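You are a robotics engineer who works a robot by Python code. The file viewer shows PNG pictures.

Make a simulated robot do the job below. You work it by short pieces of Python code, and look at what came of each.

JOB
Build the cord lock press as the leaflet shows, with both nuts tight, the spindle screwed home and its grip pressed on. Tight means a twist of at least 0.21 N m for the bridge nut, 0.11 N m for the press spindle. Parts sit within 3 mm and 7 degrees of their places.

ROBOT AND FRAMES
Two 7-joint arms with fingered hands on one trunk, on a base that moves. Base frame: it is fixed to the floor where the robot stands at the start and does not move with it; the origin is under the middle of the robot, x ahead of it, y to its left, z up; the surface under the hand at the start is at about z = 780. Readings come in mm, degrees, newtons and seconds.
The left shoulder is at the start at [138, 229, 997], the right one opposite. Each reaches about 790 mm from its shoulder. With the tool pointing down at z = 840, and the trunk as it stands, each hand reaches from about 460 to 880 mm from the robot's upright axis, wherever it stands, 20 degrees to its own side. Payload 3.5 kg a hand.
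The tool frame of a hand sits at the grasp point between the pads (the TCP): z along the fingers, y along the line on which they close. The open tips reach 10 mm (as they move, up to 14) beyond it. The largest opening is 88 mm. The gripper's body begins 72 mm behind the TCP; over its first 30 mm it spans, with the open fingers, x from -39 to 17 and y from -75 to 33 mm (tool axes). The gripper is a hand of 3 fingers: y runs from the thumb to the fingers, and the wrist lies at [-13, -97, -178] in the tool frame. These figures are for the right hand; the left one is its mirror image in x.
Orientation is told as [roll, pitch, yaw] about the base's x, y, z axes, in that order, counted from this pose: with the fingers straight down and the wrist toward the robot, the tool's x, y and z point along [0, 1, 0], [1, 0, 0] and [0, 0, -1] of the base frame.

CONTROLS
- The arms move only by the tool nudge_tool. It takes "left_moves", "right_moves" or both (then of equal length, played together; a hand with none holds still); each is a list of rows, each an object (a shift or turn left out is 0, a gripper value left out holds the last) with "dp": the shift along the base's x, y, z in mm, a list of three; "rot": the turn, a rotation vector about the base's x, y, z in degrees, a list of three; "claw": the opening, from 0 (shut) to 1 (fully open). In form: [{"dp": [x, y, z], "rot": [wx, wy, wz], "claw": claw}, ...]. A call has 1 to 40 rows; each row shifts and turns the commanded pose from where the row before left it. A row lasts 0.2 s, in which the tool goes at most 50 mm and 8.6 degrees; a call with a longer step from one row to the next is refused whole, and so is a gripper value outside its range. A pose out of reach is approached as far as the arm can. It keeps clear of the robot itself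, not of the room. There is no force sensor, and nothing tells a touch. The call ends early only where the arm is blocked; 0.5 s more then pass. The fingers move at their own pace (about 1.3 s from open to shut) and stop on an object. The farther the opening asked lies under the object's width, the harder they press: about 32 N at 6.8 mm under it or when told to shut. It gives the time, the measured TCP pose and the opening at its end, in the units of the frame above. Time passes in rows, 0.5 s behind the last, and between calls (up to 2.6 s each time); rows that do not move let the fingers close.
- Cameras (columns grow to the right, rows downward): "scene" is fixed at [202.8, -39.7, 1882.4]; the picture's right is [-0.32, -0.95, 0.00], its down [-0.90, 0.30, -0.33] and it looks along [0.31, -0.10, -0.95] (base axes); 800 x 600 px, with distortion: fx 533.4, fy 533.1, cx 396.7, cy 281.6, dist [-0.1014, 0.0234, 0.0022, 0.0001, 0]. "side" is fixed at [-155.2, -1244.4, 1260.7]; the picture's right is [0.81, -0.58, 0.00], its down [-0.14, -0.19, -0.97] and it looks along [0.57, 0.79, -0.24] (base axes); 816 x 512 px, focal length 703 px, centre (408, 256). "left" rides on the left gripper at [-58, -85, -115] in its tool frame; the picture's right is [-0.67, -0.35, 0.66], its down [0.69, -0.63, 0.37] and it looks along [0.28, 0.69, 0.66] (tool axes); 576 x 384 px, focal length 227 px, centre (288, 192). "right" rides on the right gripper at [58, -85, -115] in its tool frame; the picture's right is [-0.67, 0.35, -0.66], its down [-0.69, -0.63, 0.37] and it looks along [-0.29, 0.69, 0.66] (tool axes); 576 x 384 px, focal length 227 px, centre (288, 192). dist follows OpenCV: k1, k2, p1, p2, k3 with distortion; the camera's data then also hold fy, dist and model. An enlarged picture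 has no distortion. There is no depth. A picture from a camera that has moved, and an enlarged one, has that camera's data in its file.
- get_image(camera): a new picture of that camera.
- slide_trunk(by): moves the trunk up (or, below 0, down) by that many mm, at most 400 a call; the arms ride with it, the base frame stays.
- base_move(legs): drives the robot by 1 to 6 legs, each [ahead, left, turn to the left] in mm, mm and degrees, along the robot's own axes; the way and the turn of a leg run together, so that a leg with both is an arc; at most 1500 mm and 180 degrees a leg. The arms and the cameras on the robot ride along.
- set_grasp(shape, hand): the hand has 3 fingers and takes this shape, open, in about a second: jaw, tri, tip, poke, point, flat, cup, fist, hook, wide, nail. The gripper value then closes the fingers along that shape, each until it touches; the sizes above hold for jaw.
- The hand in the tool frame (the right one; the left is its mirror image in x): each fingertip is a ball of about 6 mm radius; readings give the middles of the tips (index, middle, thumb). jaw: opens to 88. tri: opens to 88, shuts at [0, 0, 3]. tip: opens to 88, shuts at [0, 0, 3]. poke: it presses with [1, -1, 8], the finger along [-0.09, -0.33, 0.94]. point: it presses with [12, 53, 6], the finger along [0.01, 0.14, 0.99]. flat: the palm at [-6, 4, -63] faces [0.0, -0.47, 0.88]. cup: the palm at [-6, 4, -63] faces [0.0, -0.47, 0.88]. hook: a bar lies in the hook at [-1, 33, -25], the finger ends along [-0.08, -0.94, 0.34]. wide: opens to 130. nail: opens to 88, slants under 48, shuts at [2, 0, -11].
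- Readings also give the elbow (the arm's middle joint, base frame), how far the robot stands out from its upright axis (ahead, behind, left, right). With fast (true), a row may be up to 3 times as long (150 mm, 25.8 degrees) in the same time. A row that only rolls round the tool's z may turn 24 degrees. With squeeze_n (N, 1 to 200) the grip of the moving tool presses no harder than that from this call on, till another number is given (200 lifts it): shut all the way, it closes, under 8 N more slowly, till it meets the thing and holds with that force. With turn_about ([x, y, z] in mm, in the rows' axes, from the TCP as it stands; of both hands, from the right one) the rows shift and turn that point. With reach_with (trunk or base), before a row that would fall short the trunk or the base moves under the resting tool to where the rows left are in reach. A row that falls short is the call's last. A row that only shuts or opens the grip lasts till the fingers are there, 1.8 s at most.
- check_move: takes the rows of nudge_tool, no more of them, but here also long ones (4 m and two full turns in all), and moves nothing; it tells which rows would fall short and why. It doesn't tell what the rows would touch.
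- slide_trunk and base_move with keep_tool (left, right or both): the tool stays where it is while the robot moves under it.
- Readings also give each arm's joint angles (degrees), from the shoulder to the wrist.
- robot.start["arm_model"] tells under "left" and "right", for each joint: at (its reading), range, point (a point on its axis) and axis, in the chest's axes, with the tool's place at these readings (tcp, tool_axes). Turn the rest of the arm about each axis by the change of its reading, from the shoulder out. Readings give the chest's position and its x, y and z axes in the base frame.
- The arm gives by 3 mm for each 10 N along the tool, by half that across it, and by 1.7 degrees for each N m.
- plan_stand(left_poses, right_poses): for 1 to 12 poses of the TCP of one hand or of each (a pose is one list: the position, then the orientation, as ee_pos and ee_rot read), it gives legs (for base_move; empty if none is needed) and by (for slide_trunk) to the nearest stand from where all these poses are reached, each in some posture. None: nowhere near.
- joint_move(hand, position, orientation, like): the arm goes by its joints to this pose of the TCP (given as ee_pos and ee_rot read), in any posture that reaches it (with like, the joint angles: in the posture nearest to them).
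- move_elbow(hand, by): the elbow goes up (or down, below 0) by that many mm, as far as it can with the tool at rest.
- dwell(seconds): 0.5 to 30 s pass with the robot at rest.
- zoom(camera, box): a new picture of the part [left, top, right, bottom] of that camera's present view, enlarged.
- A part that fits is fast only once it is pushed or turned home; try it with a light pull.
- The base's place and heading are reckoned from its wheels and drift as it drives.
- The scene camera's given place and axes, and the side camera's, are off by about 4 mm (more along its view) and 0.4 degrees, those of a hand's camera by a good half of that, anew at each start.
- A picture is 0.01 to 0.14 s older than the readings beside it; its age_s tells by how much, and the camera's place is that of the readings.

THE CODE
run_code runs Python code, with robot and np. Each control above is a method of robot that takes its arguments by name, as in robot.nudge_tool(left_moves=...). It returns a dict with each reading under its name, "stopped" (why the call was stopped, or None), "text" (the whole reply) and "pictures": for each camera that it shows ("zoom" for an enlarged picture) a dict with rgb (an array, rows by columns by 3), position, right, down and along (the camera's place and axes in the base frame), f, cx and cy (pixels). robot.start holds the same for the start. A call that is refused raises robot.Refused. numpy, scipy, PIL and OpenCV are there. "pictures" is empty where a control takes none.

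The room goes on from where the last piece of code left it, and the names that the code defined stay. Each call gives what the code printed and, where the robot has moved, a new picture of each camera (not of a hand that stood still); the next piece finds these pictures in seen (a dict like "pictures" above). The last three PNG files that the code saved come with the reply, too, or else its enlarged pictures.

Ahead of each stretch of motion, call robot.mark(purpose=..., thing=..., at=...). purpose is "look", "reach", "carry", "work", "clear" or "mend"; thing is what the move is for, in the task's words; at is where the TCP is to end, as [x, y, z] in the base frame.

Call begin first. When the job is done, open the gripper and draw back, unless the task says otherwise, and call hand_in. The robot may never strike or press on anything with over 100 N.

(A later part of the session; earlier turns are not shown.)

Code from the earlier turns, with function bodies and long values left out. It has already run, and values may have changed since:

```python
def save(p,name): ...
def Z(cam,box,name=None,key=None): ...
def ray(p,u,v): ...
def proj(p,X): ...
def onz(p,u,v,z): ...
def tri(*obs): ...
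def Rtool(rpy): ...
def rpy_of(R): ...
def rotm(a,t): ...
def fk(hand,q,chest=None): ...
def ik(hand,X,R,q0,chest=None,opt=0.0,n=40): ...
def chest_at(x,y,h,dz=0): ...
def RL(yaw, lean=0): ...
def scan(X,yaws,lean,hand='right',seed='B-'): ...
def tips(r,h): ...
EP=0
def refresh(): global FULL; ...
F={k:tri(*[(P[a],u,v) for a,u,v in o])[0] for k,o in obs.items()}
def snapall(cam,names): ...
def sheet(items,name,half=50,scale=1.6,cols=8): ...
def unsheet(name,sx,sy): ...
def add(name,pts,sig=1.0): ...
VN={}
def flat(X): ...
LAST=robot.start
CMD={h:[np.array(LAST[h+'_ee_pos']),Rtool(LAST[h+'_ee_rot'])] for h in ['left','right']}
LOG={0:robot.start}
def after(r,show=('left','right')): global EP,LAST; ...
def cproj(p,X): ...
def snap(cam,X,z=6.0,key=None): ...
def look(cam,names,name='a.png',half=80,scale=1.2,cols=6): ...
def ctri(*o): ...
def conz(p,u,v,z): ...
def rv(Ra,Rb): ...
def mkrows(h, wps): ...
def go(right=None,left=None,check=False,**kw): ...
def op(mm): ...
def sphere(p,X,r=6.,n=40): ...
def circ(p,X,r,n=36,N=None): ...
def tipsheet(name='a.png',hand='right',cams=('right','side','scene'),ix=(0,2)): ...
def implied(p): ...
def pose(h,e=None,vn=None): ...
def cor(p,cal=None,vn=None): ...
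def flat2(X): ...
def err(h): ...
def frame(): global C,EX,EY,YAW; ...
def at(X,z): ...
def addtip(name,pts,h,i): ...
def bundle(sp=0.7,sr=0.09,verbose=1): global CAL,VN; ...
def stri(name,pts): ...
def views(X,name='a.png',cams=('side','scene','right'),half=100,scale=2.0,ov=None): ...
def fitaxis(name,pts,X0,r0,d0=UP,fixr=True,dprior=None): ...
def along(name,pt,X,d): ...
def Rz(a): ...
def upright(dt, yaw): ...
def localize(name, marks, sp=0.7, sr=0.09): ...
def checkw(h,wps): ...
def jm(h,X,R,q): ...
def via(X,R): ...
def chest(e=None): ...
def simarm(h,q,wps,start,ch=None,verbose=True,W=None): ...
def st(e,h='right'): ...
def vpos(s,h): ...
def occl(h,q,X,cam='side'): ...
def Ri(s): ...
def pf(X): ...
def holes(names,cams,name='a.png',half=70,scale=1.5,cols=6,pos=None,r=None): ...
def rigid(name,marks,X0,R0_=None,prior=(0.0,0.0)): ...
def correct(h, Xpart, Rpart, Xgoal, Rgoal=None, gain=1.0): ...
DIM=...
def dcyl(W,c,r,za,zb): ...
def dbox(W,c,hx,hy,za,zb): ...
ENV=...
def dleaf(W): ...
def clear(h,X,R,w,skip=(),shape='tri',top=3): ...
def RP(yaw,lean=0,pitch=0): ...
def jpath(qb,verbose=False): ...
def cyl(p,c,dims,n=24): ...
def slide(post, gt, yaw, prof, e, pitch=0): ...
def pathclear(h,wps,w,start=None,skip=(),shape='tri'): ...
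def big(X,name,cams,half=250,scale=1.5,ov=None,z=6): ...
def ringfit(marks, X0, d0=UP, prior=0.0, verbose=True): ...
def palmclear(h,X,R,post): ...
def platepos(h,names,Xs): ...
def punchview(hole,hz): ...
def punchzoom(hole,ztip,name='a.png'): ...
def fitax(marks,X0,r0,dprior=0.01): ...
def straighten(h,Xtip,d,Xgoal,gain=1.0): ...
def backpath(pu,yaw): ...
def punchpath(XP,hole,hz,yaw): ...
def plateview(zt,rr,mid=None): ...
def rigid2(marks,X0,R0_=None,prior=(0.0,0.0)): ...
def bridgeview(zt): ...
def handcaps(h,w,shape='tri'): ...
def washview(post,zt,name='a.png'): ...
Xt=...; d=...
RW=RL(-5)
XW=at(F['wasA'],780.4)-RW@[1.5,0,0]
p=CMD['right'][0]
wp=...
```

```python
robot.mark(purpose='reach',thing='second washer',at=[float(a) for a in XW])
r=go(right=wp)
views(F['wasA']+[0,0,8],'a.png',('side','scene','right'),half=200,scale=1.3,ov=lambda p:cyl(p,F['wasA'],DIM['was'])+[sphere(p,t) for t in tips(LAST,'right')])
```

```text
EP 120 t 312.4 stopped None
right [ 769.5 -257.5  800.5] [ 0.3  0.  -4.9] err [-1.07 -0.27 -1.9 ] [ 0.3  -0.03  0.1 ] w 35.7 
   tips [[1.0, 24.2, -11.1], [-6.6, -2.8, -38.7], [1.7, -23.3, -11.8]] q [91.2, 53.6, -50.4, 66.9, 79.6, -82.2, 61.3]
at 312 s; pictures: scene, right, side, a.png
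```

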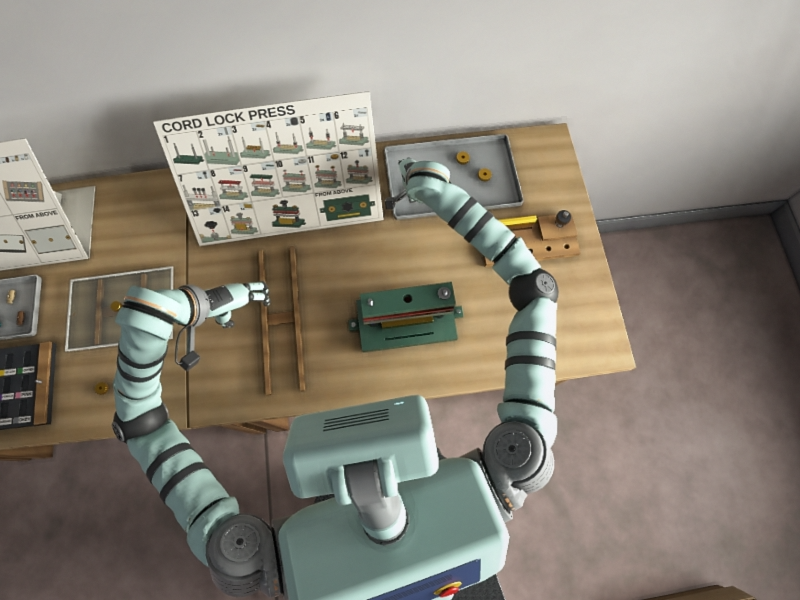

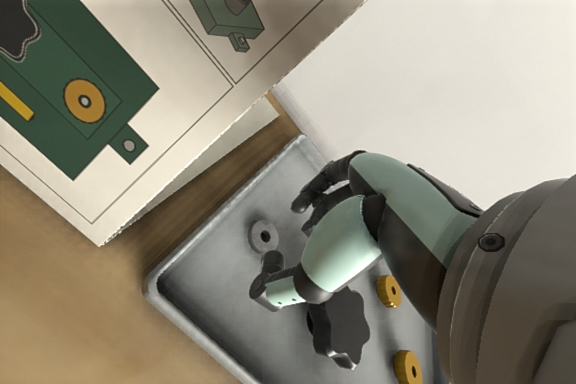

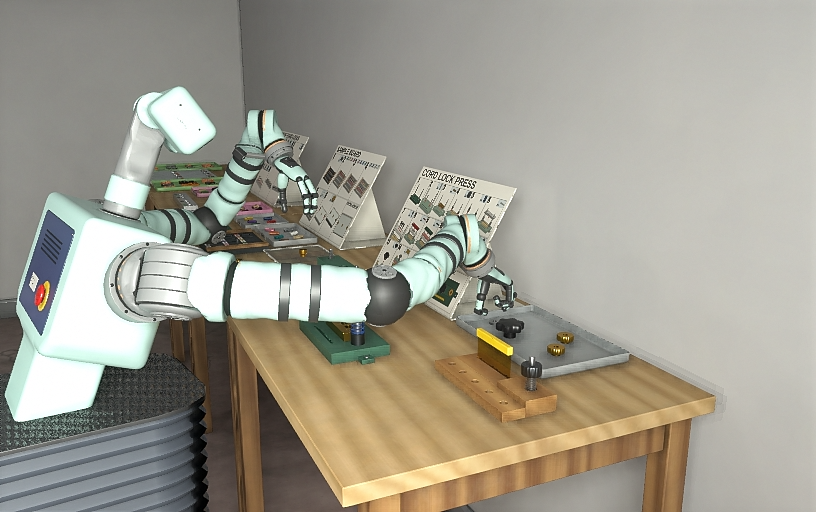

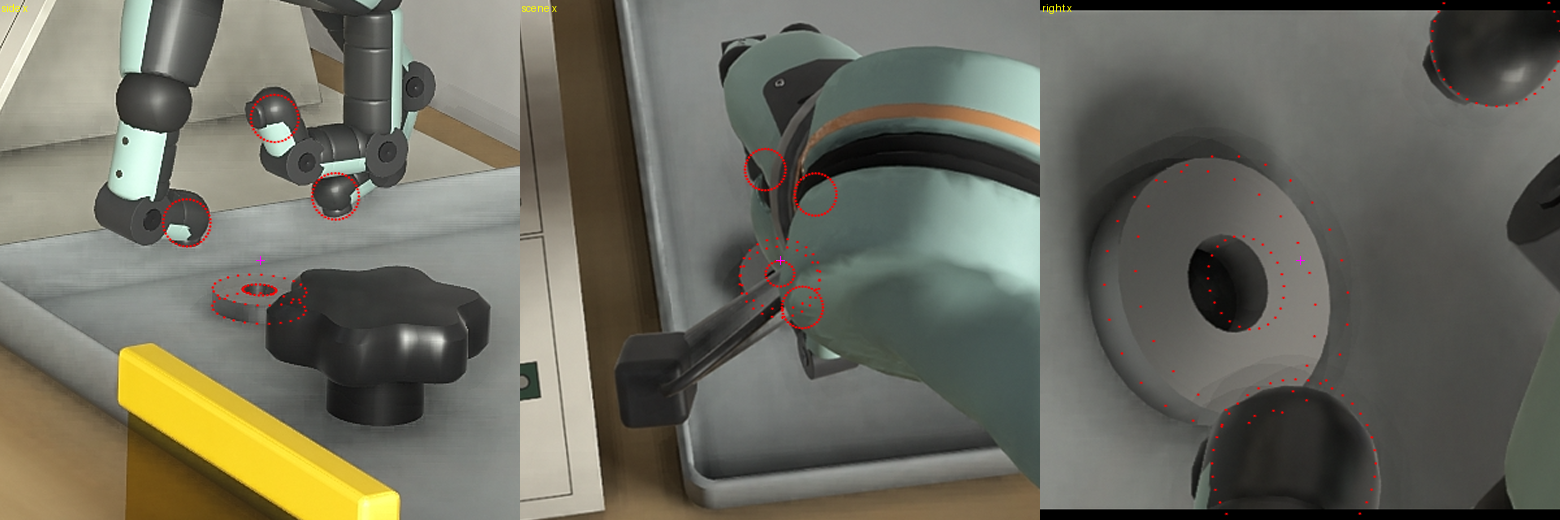

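```python
G=XW+[0.6,0.4,0.2]
r=go(right=[(G+[0,0,7],None,None,8),(G,None,None,3.5),(None,None,None,4),(None,None,0.0,4),(G+[0,0,24],None,None,8),(None,None,None,4)],squeeze_n=5)
print(tips(LAST,'right')-F['wasA'])
views(F['wasA']+[0,0,22],'a.png',('side','left','right'),half=170,scale=1.5,ov=lambda p:cyl(p,F['wasA']+[0,0,22],DIM['was']))
```

```text
EP 121 t 315.7 stopped None
right [ 769.3 -256.   805. ] [ 0.3  0.1 -4.9] err [-1.87  0.83  0.4 ] [0.31 0.07 0.1 ] w 16.0 
   tips [[3.0, 12.7, -9.9], [-7.5, -1.8, -46.8], [2.2, -17.2, -10.6]] q [91.4, 53.5, -49.9, 66.7, 79.7, -82.8, 61.2]
[[ 11.521   1.591  25.028]
 [ -3.775  -7.83   61.897]
 [-18.337   3.344  25.776]]
at 316 s; pictures: scene, right, side, a.png
```

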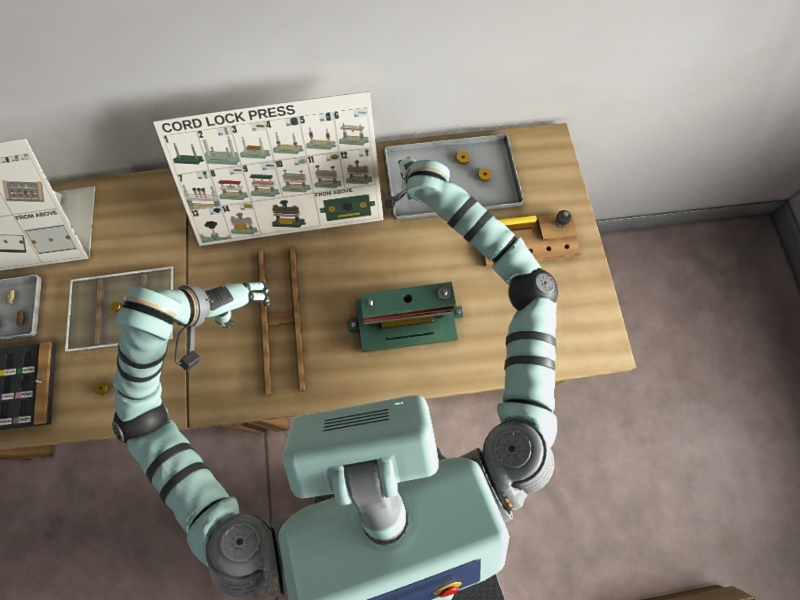

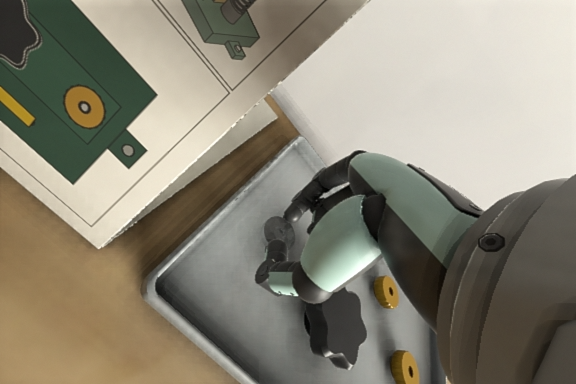

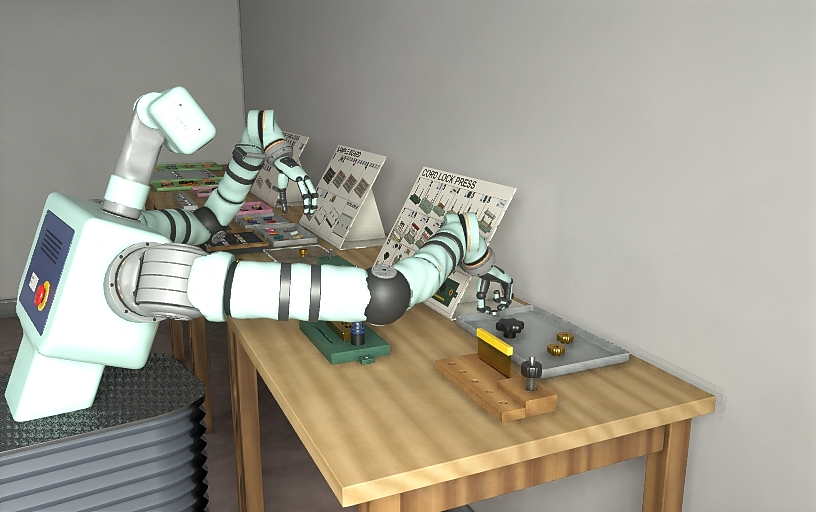

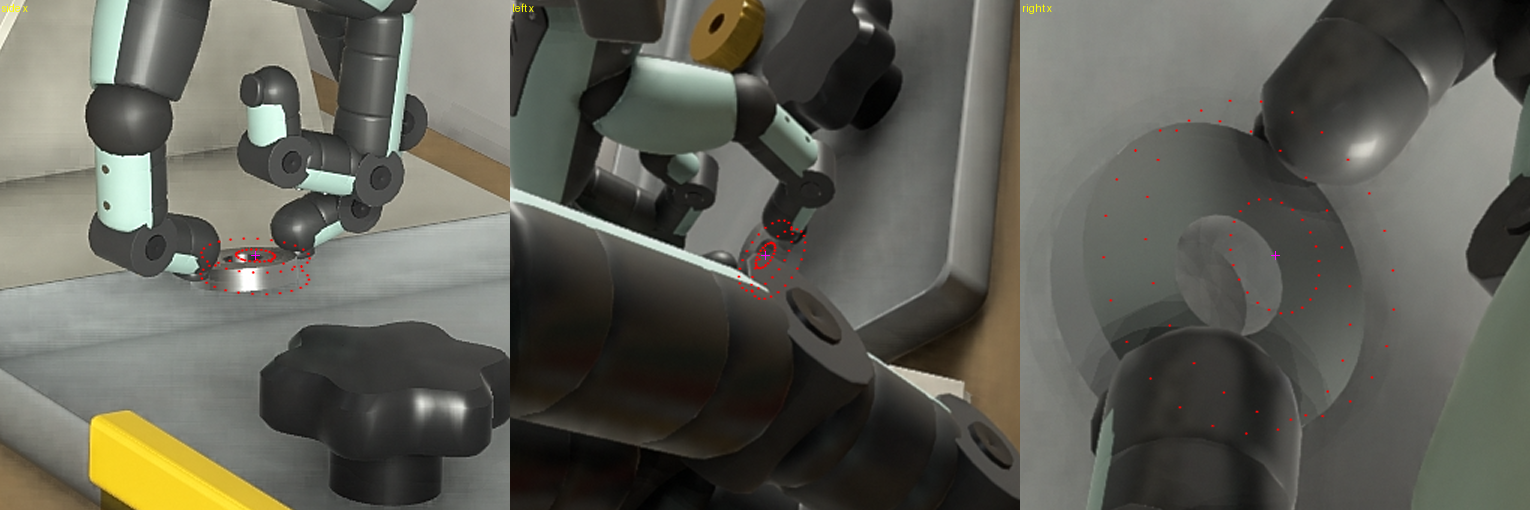

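```python
big(F['wasA']+[0,0,21],'b.png',('side',),half=70,scale=6)
big(F['wasA']+[0,0,21],'a.png',('right',),half=170,scale=2.5)
```

```text
at 316 s; pictures: b.png, a.png
```

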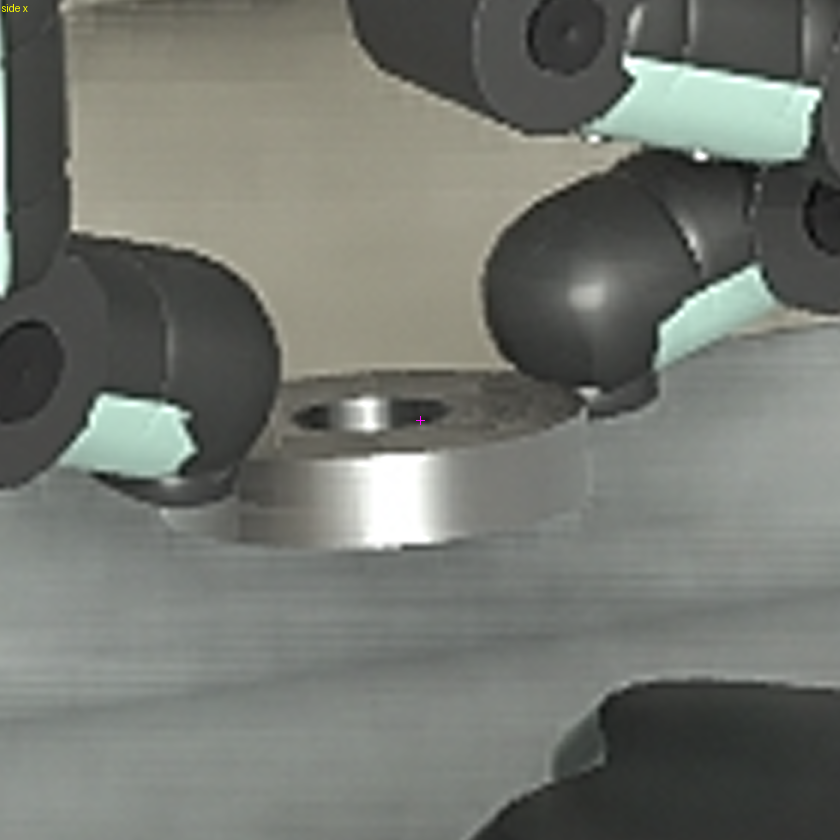

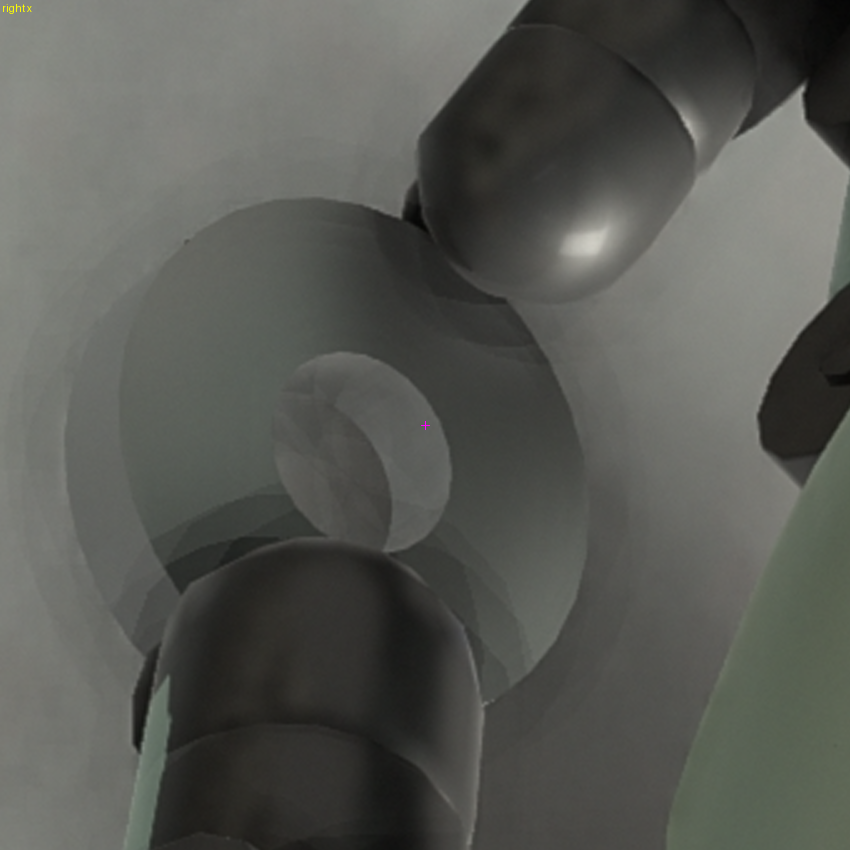

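```python
Xt,d=ringfit([('a.png',362,452,0,0),('b.png',372,414,0,0),('a.png',119,400,0,12),('a.png',300,198,0,12),('a.png',588,505,0,12),('a.png',540,665,0,12),('a.png',540,345,0,12),('a.png',165,565,0,12),('b.png',400,452,0,12),('b.png',420,369,0,12),('b.png',586,400,0,12),('b.png',380,548,-5,12),('b.png',160,515,-5,12)],F['wasA']+[0,0,21],prior=0.1)
Xp,Rp=pose('right');gt2=Rp.T@(Xt-Xp);dt2=Rp.T@d;print(gt2,dt2,tips(LAST,'right')-Xt)
big(F['wasA']+[0,0,21],'b.png',('side',),half=90,scale=4.5,ov=lambda p:[sphere(p,t) for t in tips(LAST,'right')])
```

```text
X [ 768.11 -253.56  810.74] d [0.001 0.175 0.985] tilt 10.1 res [ 0.36 -0.32 -0.73  0.37  0.19 -0.25 -0.53  0.04 -0.54  0.19 -0.32  0.47  0.65 -0.07 -0.09]
[ 2.355 -1.406 -5.723] [ 0.18  -0.016 -0.984] [[ 14.115  -0.585   4.156]
 [ -1.182 -10.006  41.026]
 [-15.743   1.168   4.904]]
at 316 s; pictures: b.png
```

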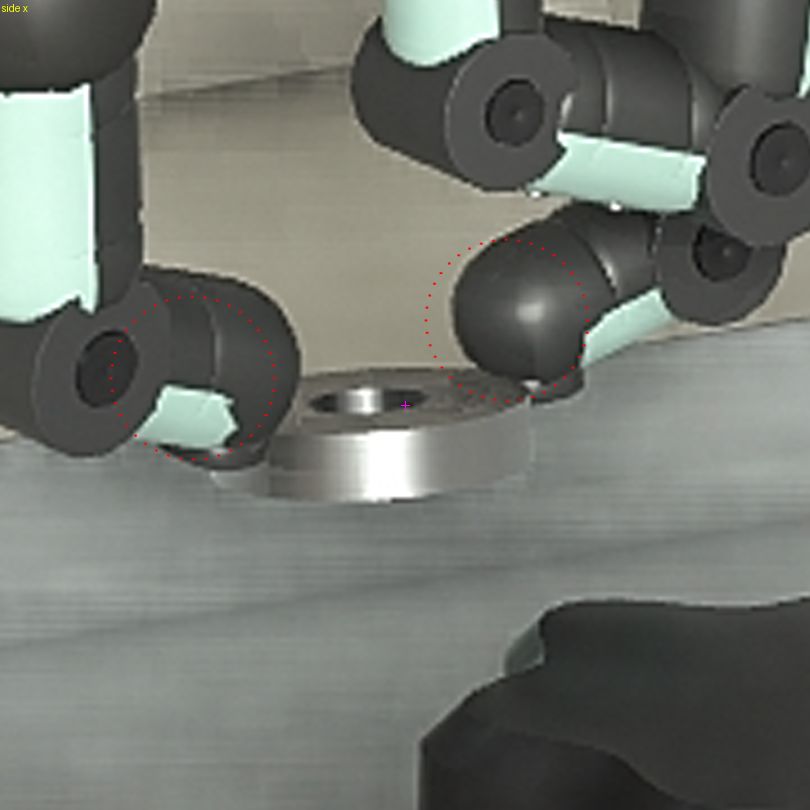

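```python
VN[('right',EP)]=np.array([1.8,-0.6,0.3,0,0,0])
big(F['wasA']+[0,0,21],'b.png',('side',),half=70,scale=6)
Xt,d=ringfit([('a.png',362,452,0,0),('b.png',372,414,0,0),('a.png',119,400,0,12),('a.png',300,198,0,12),('a.png',588,505,0,12),('a.png',540,665,0,12),('a.png',540,345,0,12),('a.png',165,565,0,12),('b.png',400,452,0,12),('b.png',420,369,0,12),('b.png',586,400,0,12),('b.png',380,548,-5,12),('b.png',160,515,-5,12)],F['wasA']+[0,0,21],prior=0.1)
Xp,Rp=pose('right');gt=Rp.T@(Xt-Xp);dt=Rp.T@d;print(gt,dt)
Ru=upright(dt,0);print(rpy_of(Ru))
ENV.pop('wasA',None)
p0=CMD['right'][0]
robot.mark(purpose='carry',thing='second washer',at=[float(a) for a in at(F['postL'],926)])
r=go(right=[(p0+[-25,0,45],Ru,None,14,3)])
Xp,Rp=pose('right');Xw=Xp+Rp@gt
big(Xw,'b.png',('side',),half=70,scale=6,ov=lambda p:cyl(p,Xw,DIM['was']))
big(Xw,'a.png',('right',),half=170,scale=2.5,ov=lambda p:cyl(p,Xw,DIM['was']))
```

```text
X [ 769.08 -253.83  811.15] d [0.022 0.137 0.99 ] tilt 8.0 res [-0.07  0.13  0.18 -0.13 -0.05  0.09  0.14  0.06  0.28 -0.21 -0.13 -0.06 -0.22  0.22  0.3 ]
[ 2.617 -2.263 -5.836] [ 0.144  0.009 -0.99 ]
[ 8.279 -0.504  0.   ]
EP 122 t 317.0 stopped None
right [ 745.6 -257.7  849.7] [ 8.4 -0.3 -0.1] err [-0.57 -0.87  0.1 ] [ 0.12  0.2  -0.1 ] w 16.0 
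   tips [[3.0, 12.7, -9.9], [-6.7, -1.5, -47.1], [2.2, -17.2, -10.6]] q [89.7, 60.6, -45.2, 74.1, 90.5, -81.9, 57.8]
at 317 s; pictures: scene, right, side, b.png, a.png
```

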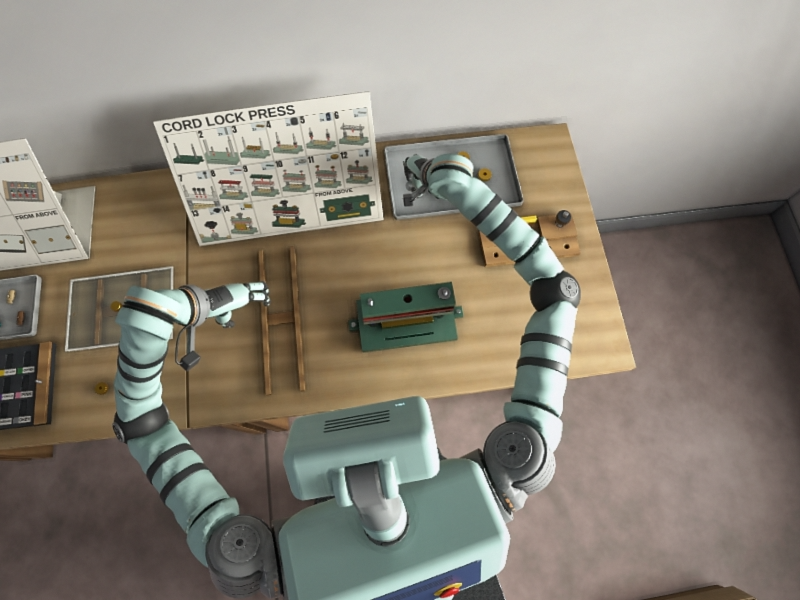

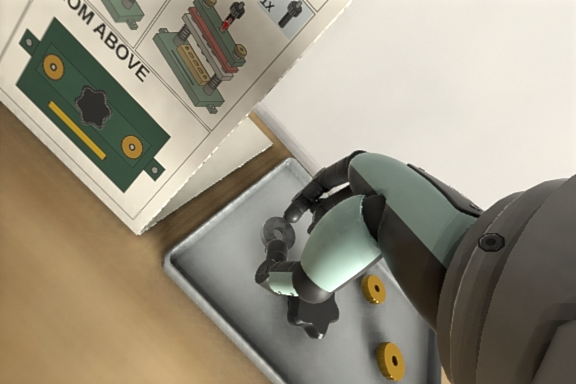

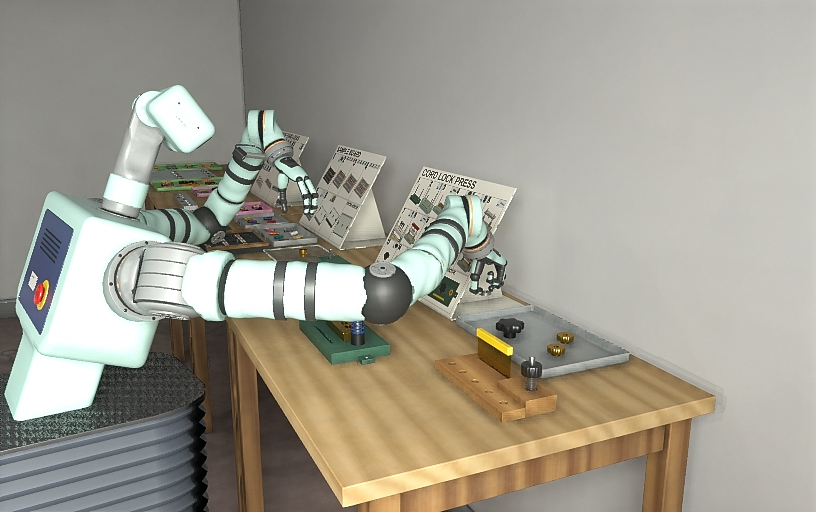

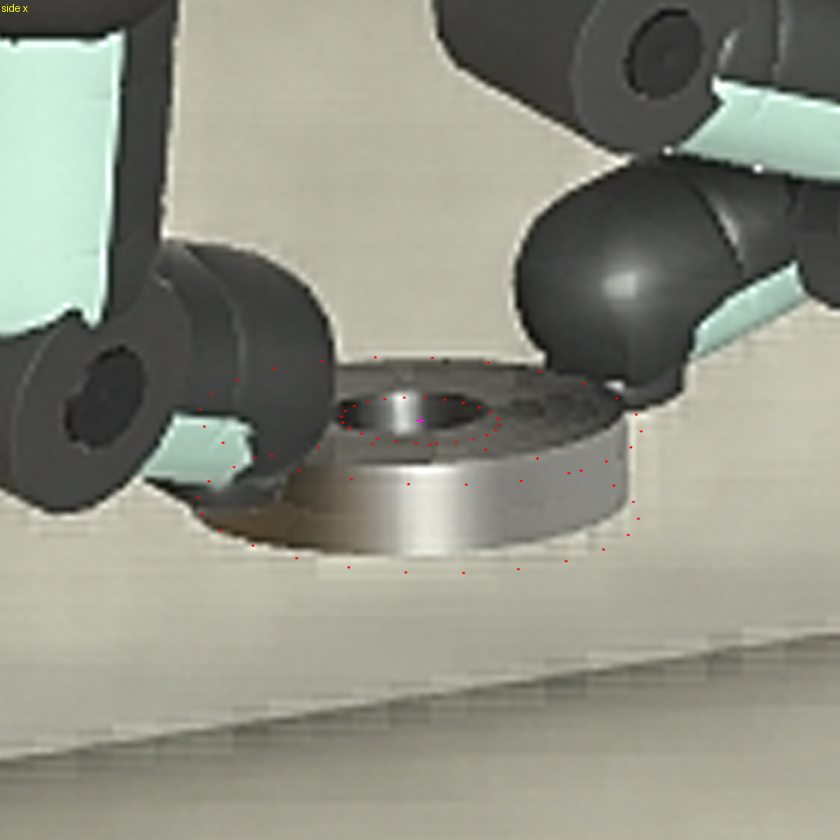

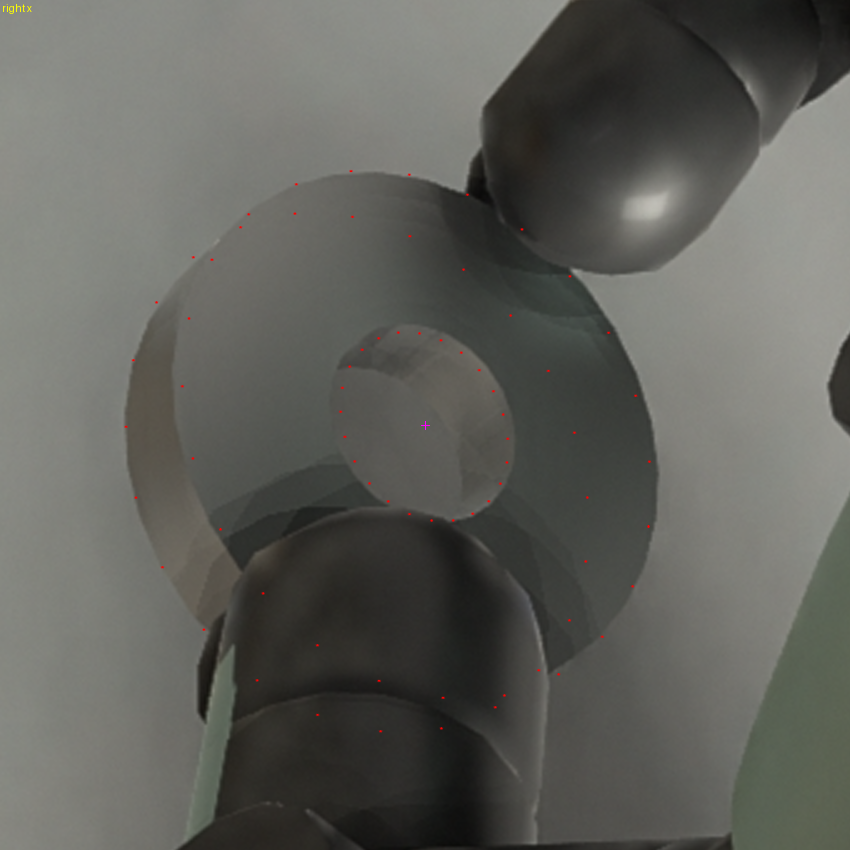

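```python
dt=np.array([np.sin(np.radians(14)),0.01,-np.cos(np.radians(14))]);Ru=upright(dt,12);H=at(F['postL'],944.4+8.5)-Ru@gt;p0=CMD['right'][0]
wp=[(np.array([650,-235,915.]),upright(dt,3),None,42),(H+[35,-28,16],Ru,None,46),(H+[4,-3,7],None,None,22),(H,None,None,5),(None,None,None,4)]
pathclear('right',wp,17,shape='nail')
o=simarm('right',LAST['right_joint angles'],wp[:-1],st(EP,'right'),verbose=False);print(o[-1][0].round())
r=go(right=wp,squeeze_n=3)
washview('postL',952.9)
```

```text
[ 650. -235.  915.] (54.6, 'leaf', np.float64(0.16))
   [ 531. -116.  963.] (39.4, 'bridge', np.float64(0.97))
   [500. -91. 954.] (13.7, 'postL', np.float64(1.0))
   [496. -88. 947.] (8.1, 'postL', np.float64(1.0))
   [496. -88. 947.] (8.1, 'postL', np.float64(1.0))
[105.  71. -47. 129. 111. -99. 108.]
EP 123 t 319.5 stopped None
right [494.4 -88.5 948.1] [14.  -0.4 11.8] err [-2.   -0.92  1.47] [-0.02  0.17 -0.2 ] w 16.6 
   tips [[1.3, 12.1, -10.4], [-6.6, -2.9, -45.1], [2.2, -17.2, -10.6]] q [105.2, 71.4, -47.9, 129.4, 111.3, -98.4, 108.1]
at 319 s; pictures: scene, right, side, a.png, b.png
```

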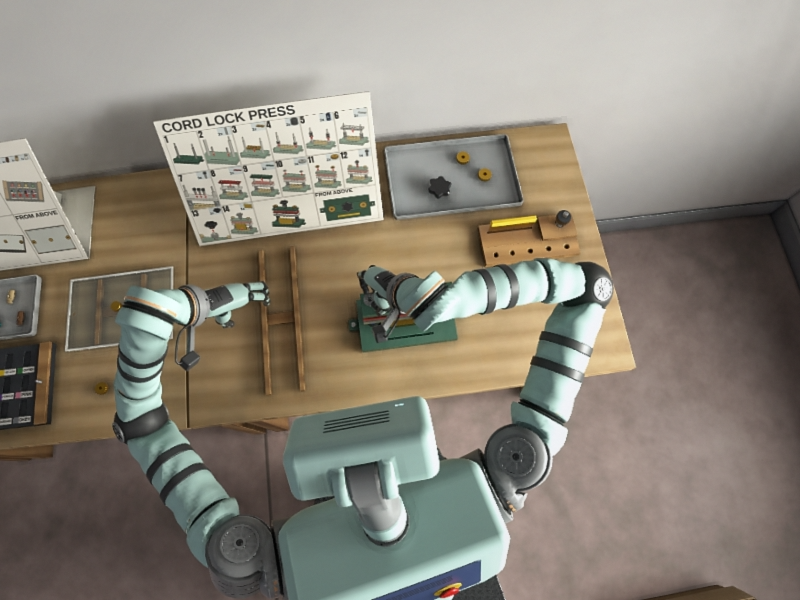

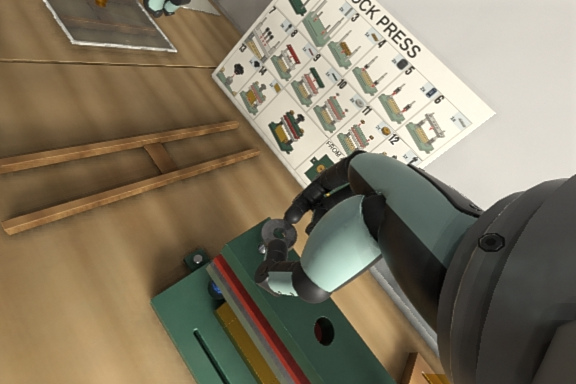

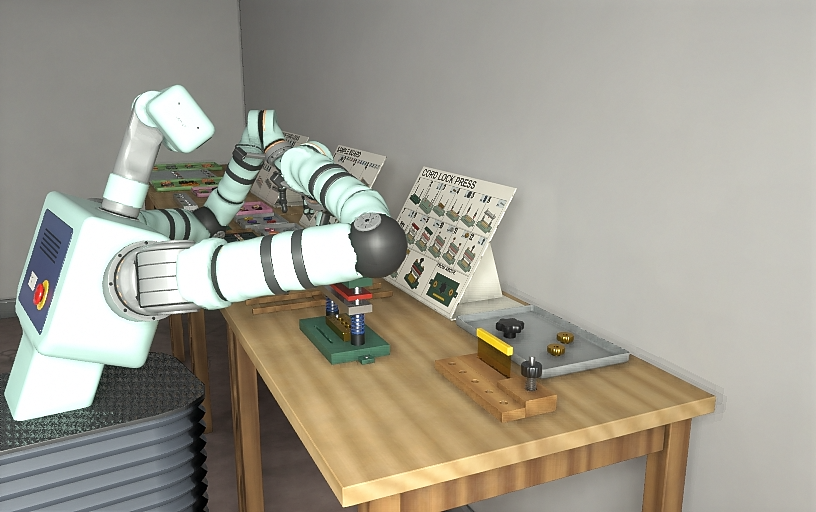

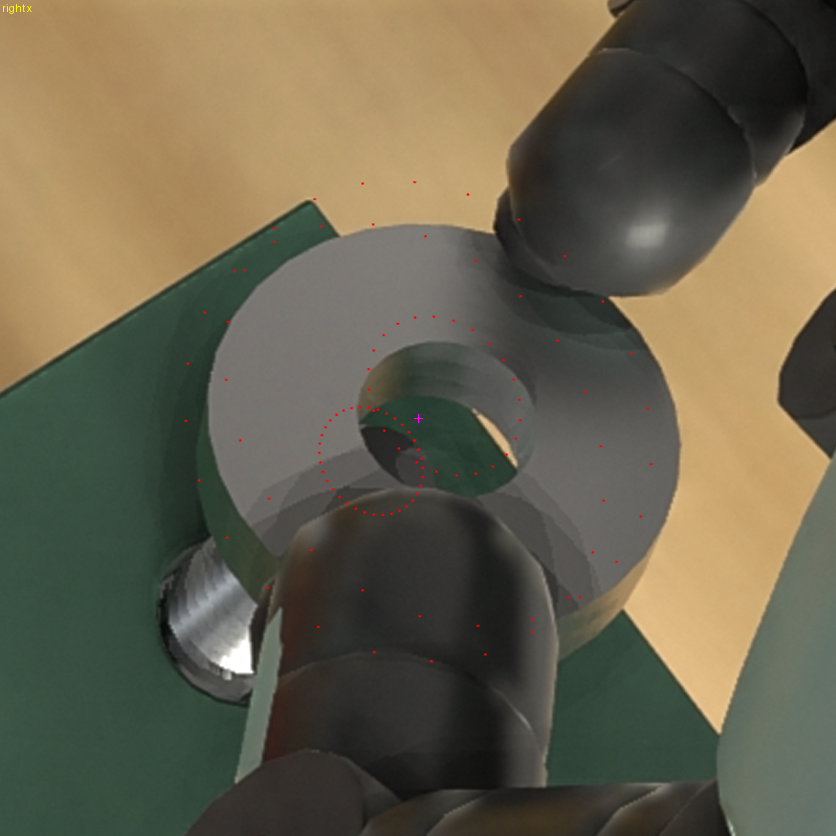

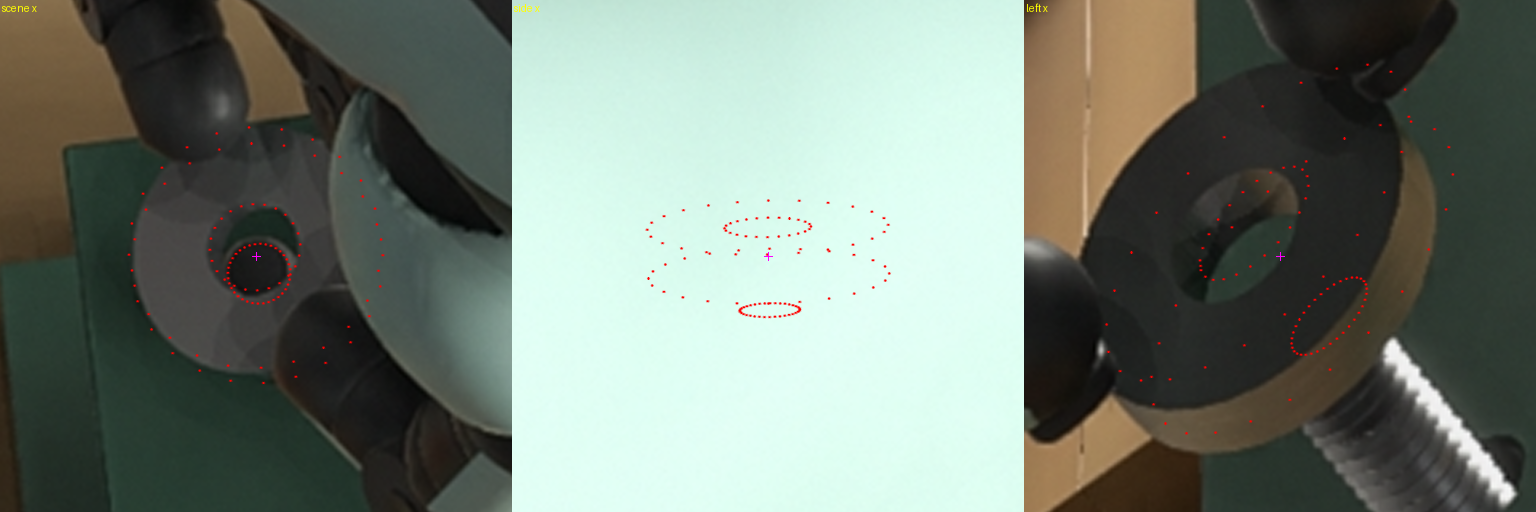

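```python
localize('a.png',[(228,622,at(F['postL'],926.6)),(312,200,at(C+22*EX+88*EY,926.6))])
localize('b.png',[(1482,478,at(F['postL'],926.6))])
Xt,d=ringfit([('a.png',446,419,0,0),('b.png',254,251,0,0),('b.png',1236,235,0,0),('a.png',209,400,0,12),('a.png',410,224,0,12),('a.png',680,445,0,12),('a.png',630,580,0,12),('a.png',270,550,0,12),('a.png',280,268,0,12),('b.png',1290,62,0,12),('b.png',1401,160,0,12),('b.png',1310,350,0,12),('b.png',1170,408,0,12),('b.png',1135,170,0,12),('b.png',1436,205,-5,12),('b.png',1215,452,-5,12),('b.png',133,255,0,12),('b.png',240,374,0,12)],at(F['postL'],952),prior=0.1)
print(Xt-F['postL'],Xt-5*d-F['postL'],conz(*unsheet('b.png',257,270)[:3],944.4)-F['postL'])
Xp,Rp=pose('right');print(Rp.T@(Xt-Xp),Rp.T@d,Xp-CMD['right'][0])
```

```text
loc ('right', 123) [ 1.54  1.25  0.62  0.   -0.    0.01] [ 0.6 -0.9 -0.6  0.3]
loc ('left', 123) [ 0.75  0.42 -0.51  0.04 -0.02  0.04] [-0.1  0.5]
X [495.42 -86.8  952.01] d [-0.039  0.269  0.962] tilt 15.8 res [ 0.02  0.12 -0.52 -1.49  0.72 -0.32  0.13  0.22  0.32  0.24  0.16  0.05 -0.26 -0.79 -0.    0.23  0.1  -0.85  0.32 -0.41  1.35]
[1.532 0.158 7.629] [ 1.725 -1.186  2.817] [0.402 0.062 0.017]
[ 1.325 -0.387 -3.063] [ 0.496  0.024 -0.868] [-0.465  0.33   2.096]
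at 319 s; pictures: none, as the robot has not moved
```

```python
Xb=F['postL']+[-0.1,-1.35,3.3]
Pn,Rn=straighten('right',Xb,d,F['postL']+[0,0.4,3.0],gain=0.95);print(rpy_of(Rn),Pn-CMD['right'][0])
print(clear('right',Pn-[0,0,10],Rn,17,shape='nail'))
r=go(right=[(Pn,Rn,None,3,7.6),(Pn+[0,0,-1],None,None,2),(Pn+[0,0,-10],None,None,2.3)])
washview('postL',943)
```

```text
[28.744 -1.53  11.728] [ 0.063  2.005 -0.175]
[(1.7, 'postL'), (11.8, 'bridge'), (42.0, 'red')]
EP 124 t 321.3 stopped None
right [495.2 -85.8 937.1] [28.8 -1.7 11.6] err [-1.27 -0.22  0.65] [ 0.09 -0.15 -0.13] w 0.0 
   tips [[3.8, 2.0, -12.0], [-6.6, -3.4, -39.7], [1.4, -8.7, -11.8]] q [90.5, 76.2, -38.7, 132.2, 103.1, -80.4, 102.9]
at 321 s; pictures: scene, right, side, a.png, b.png
```

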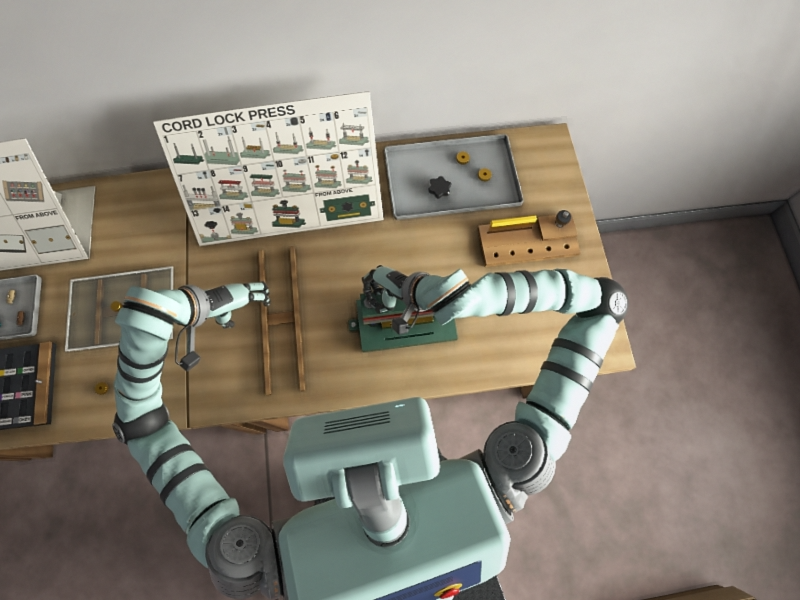

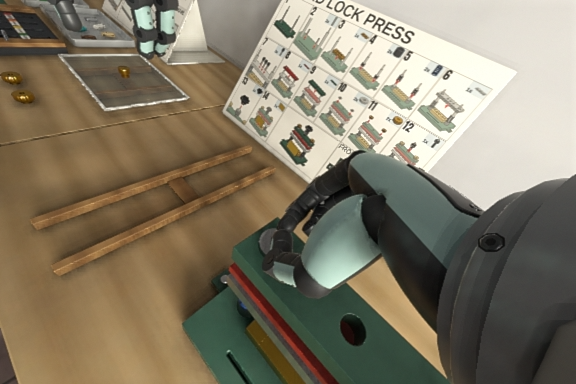

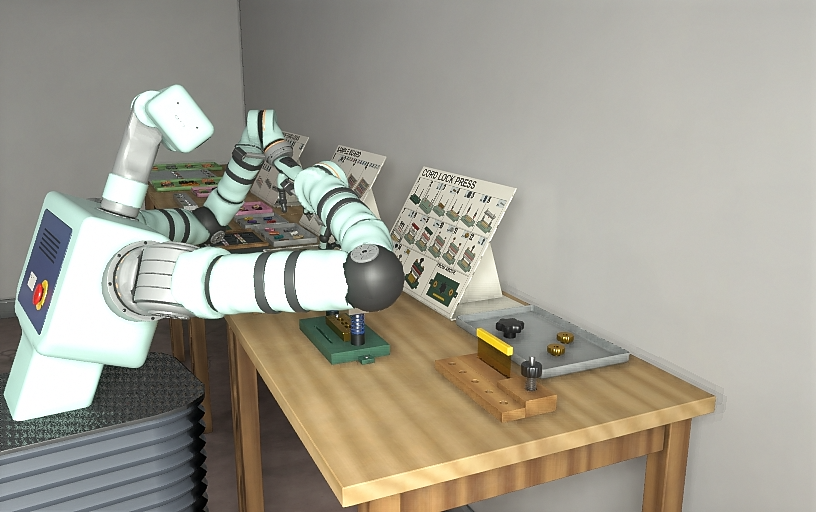

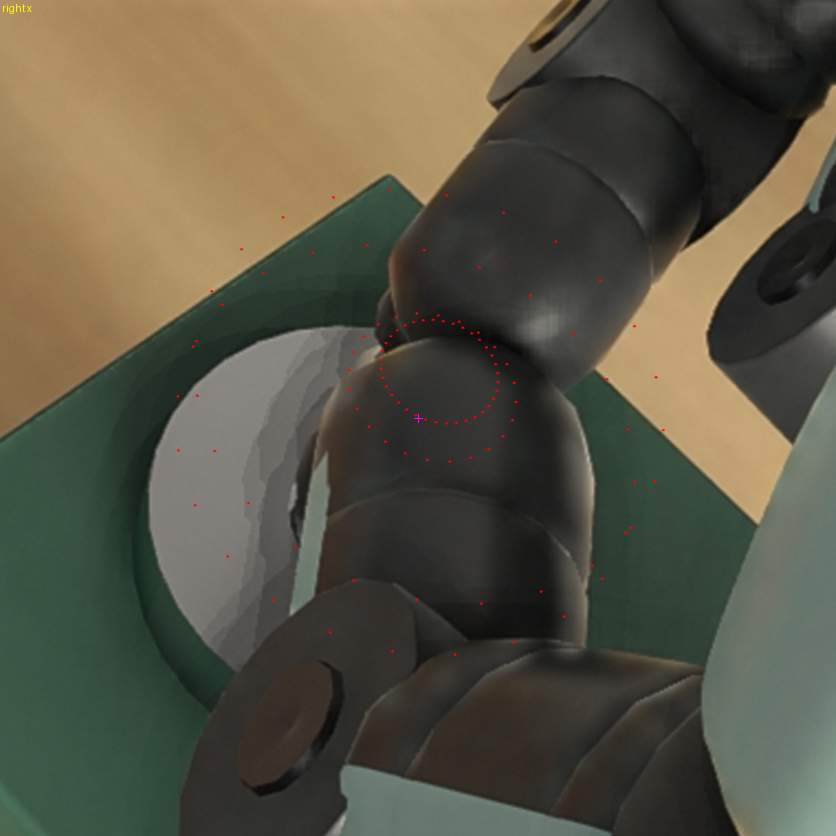

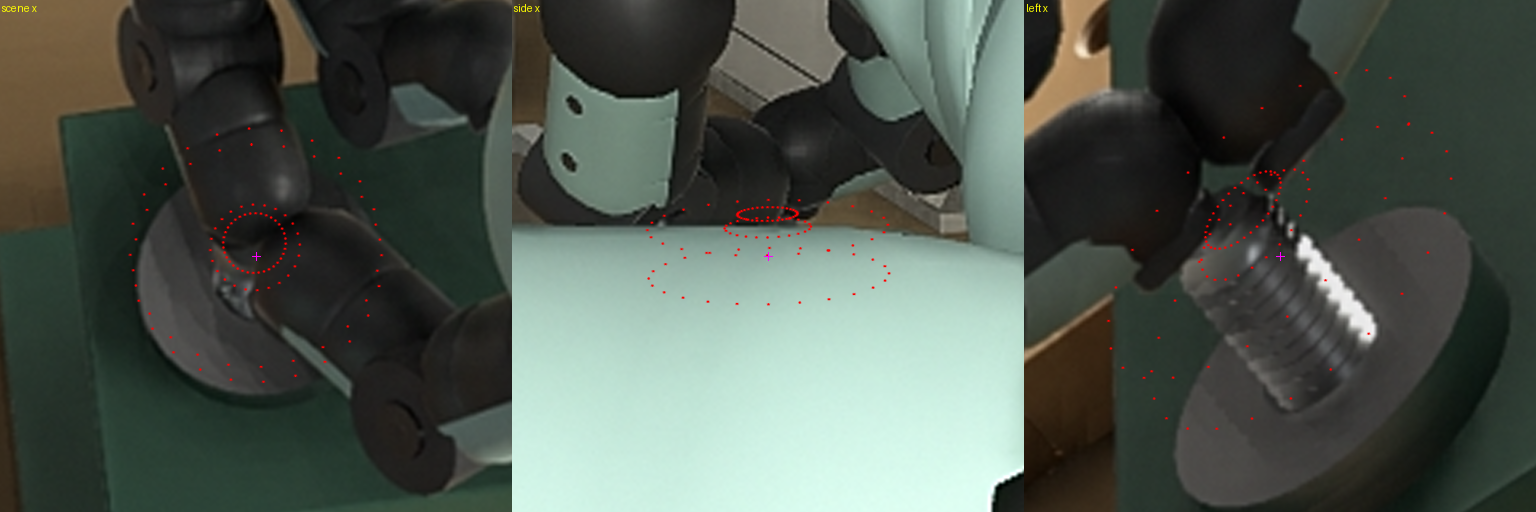

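```python
ENV['wL']=lambda W:dcyl(W,F['postL'],12,926.6,931.6)
qT=LOG[121]['right_joint angles']
for n in ('nutB','nutA'):
    res=[]
    for yaw in range(-70,30,10):
      for lean in (0,4,8,12):
        for pitch in (-9,-6,-3,0):
            R=RP(yaw,lean,pitch);X=at(F[n],795)-R@[0,-1.8,3]
            q,e_,mg,el=ik('right',X+[0,0,25],R,qT,chest())
            if e_<1 and q[3]>20: res.append((round(float(np.degrees(np.arccos(-R[2,2]))),1),yaw,lean,pitch,q.round(),clear('right',X,R,42,skip=(n,'floor'))[0]))
    res.sort(key=lambda a:a[0]);print(n)
    for a in res[:10]: print(a)
p,Rc=CMD['right']
for n,X in (('postL',at(F['postL'],950)),('postR',at(F['postR'],950)),('C',at(C,965))):
    for sg in (1,-1):
        q=simarm('right',LAST['right_joint angles'],[(X,RL(20))],st(EP,'right'),verbose=False)[0][0];out=[]
        bias=fk('right',LAST['right_joint angles'],chest())[0]-st(EP,'right')[0]
        for yaw in np.arange(20,20+sg*200,sg*5):
            q,e_,mg,el=ik('right',X+bias,RL(yaw),q,chest(),n=15)
            if e_>1 or mg<1: break
            out=(yaw,q.round(),el.round())
        print(n,out)
```

```text
nutB
(0.0, -70, 0, 0, array([  98.,   53.,  -55.,   41.,   76., -107.,  110.]), (7.0, 'table'))
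(0.0, -60, 0, 0, array([  95.,   57.,  -54.,   48.,   76., -102.,  102.]), (7.0, 'table'))
(0.0, -50, 0, 0, array([ 92.,  61., -52.,  54.,  77., -96.,  92.]), (7.0, 'table'))
(0.0, -40, 0, 0, array([ 90.,  63., -50.,  57.,  78., -90.,  80.]), (7.0, 'table'))
(0.0, -30, 0, 0, array([ 88.,  65., -48.,  58.,  80., -84.,  67.]), (7.0, 'table'))
(0.0, -20, 0, 0, array([ 86.,  66., -46.,  58.,  83., -80.,  54.]), (7.0, 'table'))
(0.0, -10, 0, 0, array([ 85.,  66., -43.,  55.,  88., -76.,  39.]), (7.0, 'table'))
(0.0, 0, 0, 0, array([ 85.,  66., -42.,  52.,  95., -75.,  23.]), (7.0, 'table'))
(0.0, 10, 0, 0, array([ 86.,  64., -39.,  46., 101., -76.,   8.]), (7.0, 'table'))
(0.0, 20, 0, 0, array([ 89.,  61., -37.,  36., 108., -81.,  -8.]), (7.0, 'table'))
nutA
(0.0, -20, 0, 0, array([101.,  47., -48.,  21.,  78., -71.,  36.]), (7.0, 'table'))
(3.0, -40, 0, -3, array([101.,  46., -53.,  27.,  68., -78.,  68.]), (5.7, 'table'))
(3.0, -30, 0, -3, array([ 98.,  50., -50.,  33.,  71., -75.,  57.]), (5.7, 'table'))
(3.0, -20, 0, -3, array([ 96.,  51., -48.,  34.,  75., -71.,  44.]), (5.7, 'table'))
(3.0, -10, 0, -3, array([ 96.,  52., -45.,  31.,  81., -68.,  28.]), (5.7, 'table'))
(3.0, 0, 0, -3, array([ 98.,  49., -42.,  22.,  89., -67.,   8.]), (5.7, 'table'))
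(4.0, -40, 4, 0, array([102.,  46., -51.,  23.,  71., -77.,  64.]), (7.0, 'table'))
(4.0, -30, 4, 0, array([100.,  48., -48.,  26.,  75., -74.,  52.]), (7.0, 'table'))
(4.0, -20, 4, 0, array([100.,  48., -46.,  23.,  80., -71.,  36.]), (7.0, 'table'))
(5.0, -50, 4, -3, array([101.,  45., -53.,  26.,  66., -81.,  81.]), (5.7, 'table'))
postL (np.int64(120), array([  97.,   51.,  -35.,   95.,  163., -123.,   -2.]), array([ 418., -366.,  976.]))
postL (np.int64(-35), array([ 144.,   56.,  -89.,  118.,  138., -126.,  168.]), array([ 372., -325., 1165.]))
postR (np.int64(90), array([  81.,   87.,  -28.,  111.,  160., -101.,   -6.]), array([ 286., -499., 1012.]))
postR (np.int64(-40), array([ 129.,   82.,  -73.,  134.,  145., -142.,  170.]), array([ 315., -450., 1109.]))
C (np.int64(105), array([  91.,   67.,  -29.,  104.,  163., -117.,    3.]), array([ 371., -436.,  987.]))
C (np.int64(-35), array([ 141.,   70.,  -83.,  127.,  141., -133.,  166.]), array([ 344., -394., 1147.]))
at 321 s; pictures: none, as the robot has not moved
```

```python
RN=RL(0);XN=at(F['nutB'],795.0)-RN@[0,-1.3,3]
p,Rc=CMD['right']
wp=[(p+[0,-4,22],None,None,11),(p+[50,-50,42],RL(10,18),None,36),(XN+[-25,20,85],RN,None,47)]
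pathclear('right',wp,24,shape='nail')
robot.mark(purpose='clear',thing='second washer',at=[float(a) for a in wp[0][0]])
r=go(right=[(None,None,op(24),4)])
robot.mark(purpose='reach',thing='first nut',at=[float(a) for a in XN])
r=go(right=wp)
r=robot.set_grasp(shape='tri',hand='right');after(r,['right'])
wp=[(XN+[0,0,40],None,op(44),18),(XN+[0,0,20],None,None,10),(None,None,None,4)]
pathclear('right',wp+[(XN,None)],44,skip=('nutB',))
r=go(right=wp)
views(F['nutB']+[0,0,5],'a.png',('side','scene','right'),half=200,scale=1.3,ov=lambda p:cyl(p,F['nutB'],DIM['nut'])+[sphere(p,t) for t in tips(LAST,'right')])
big(at(F['postL'],935),'b.png',('left','scene','side'),half=80,scale=3.2,ov=lambda p:cyl(p,at(F['postL'],931.6),DIM['was']))
```

```text
[496. -90. 958.] (8.0, 'postL', np.float64(0.33))
   [ 546. -136.  978.] (21.5, 'postL', np.float64(0.09))
   [ 723. -422.  883.] (59.3, 'bridge', np.float64(0.02))
EP 125 t 322.2 stopped None
right [495.2 -85.4 937.5] [28.7 -1.7 11.6] err [-1.27  0.18  1.05] [-0.01 -0.17 -0.13] w 24.4 
   tips [[2.3, 18.1, -10.7], [-6.6, -3.4, -39.7], [2.3, -19.4, -10.9]] q [90.5, 76.1, -38.8, 132.3, 103.0, -80.4, 103.1]
EP 126 t 326.0 stopped None
right [ 722.4 -420.6  885.5] [0.1 0.2 0. ] err [-1.01  1.19  2.5 ] [ 0.1  0.2 -0. ] w 24.3 
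   tips [[2.3, 18.1, -10.7], [-6.6, -3.4, -39.7], [2.3, -19.4, -10.9]] q [87.6, 72.8, -40.2, 65.1, 98.8, -85.3, 35.6]
EP 127 t 326.9 stopped None
right [ 722.4 -420.6  885.3] [0.1 0.2 0. ] err [-1.01  1.19  2.3 ] [ 0.1  0.2 -0. ] w 83.7 
   tips [[4.1, 44.9, 4.5], [-7.6, 44.2, 3.8], [0.0, -49.4, 2.3]] q [87.5, 72.8, -40.2, 65.1, 98.8, -85.2, 35.7]
   [ 748. -442.  838.] (35.5, 'nutA', np.float64(1.0))
   [ 748. -442.  818.] (20.9, 'nutA', np.float64(1.0))
   [ 748. -442.  818.] (20.9, 'nutA', np.float64(1.0))
   [ 748. -442.  798.] (3.2, 'floor', np.float64(1.0))
EP 128 t 329.1 stopped None
right [ 747.8 -441.8  819.2] [ 0.1 -0.2  0.1] err [-0.61 -0.01  1.2 ] [ 0.1 -0.2  0.1] w 43.5 
   tips [[7.5, 28.1, 4.1], [-8.0, 26.9, 1.9], [0.2, -28.0, 3.8]] q [83.4, 67.0, -39.6, 55.0, 93.9, -75.5, 25.1]
at 329 s; pictures: scene, right, side, a.png, b.png
```

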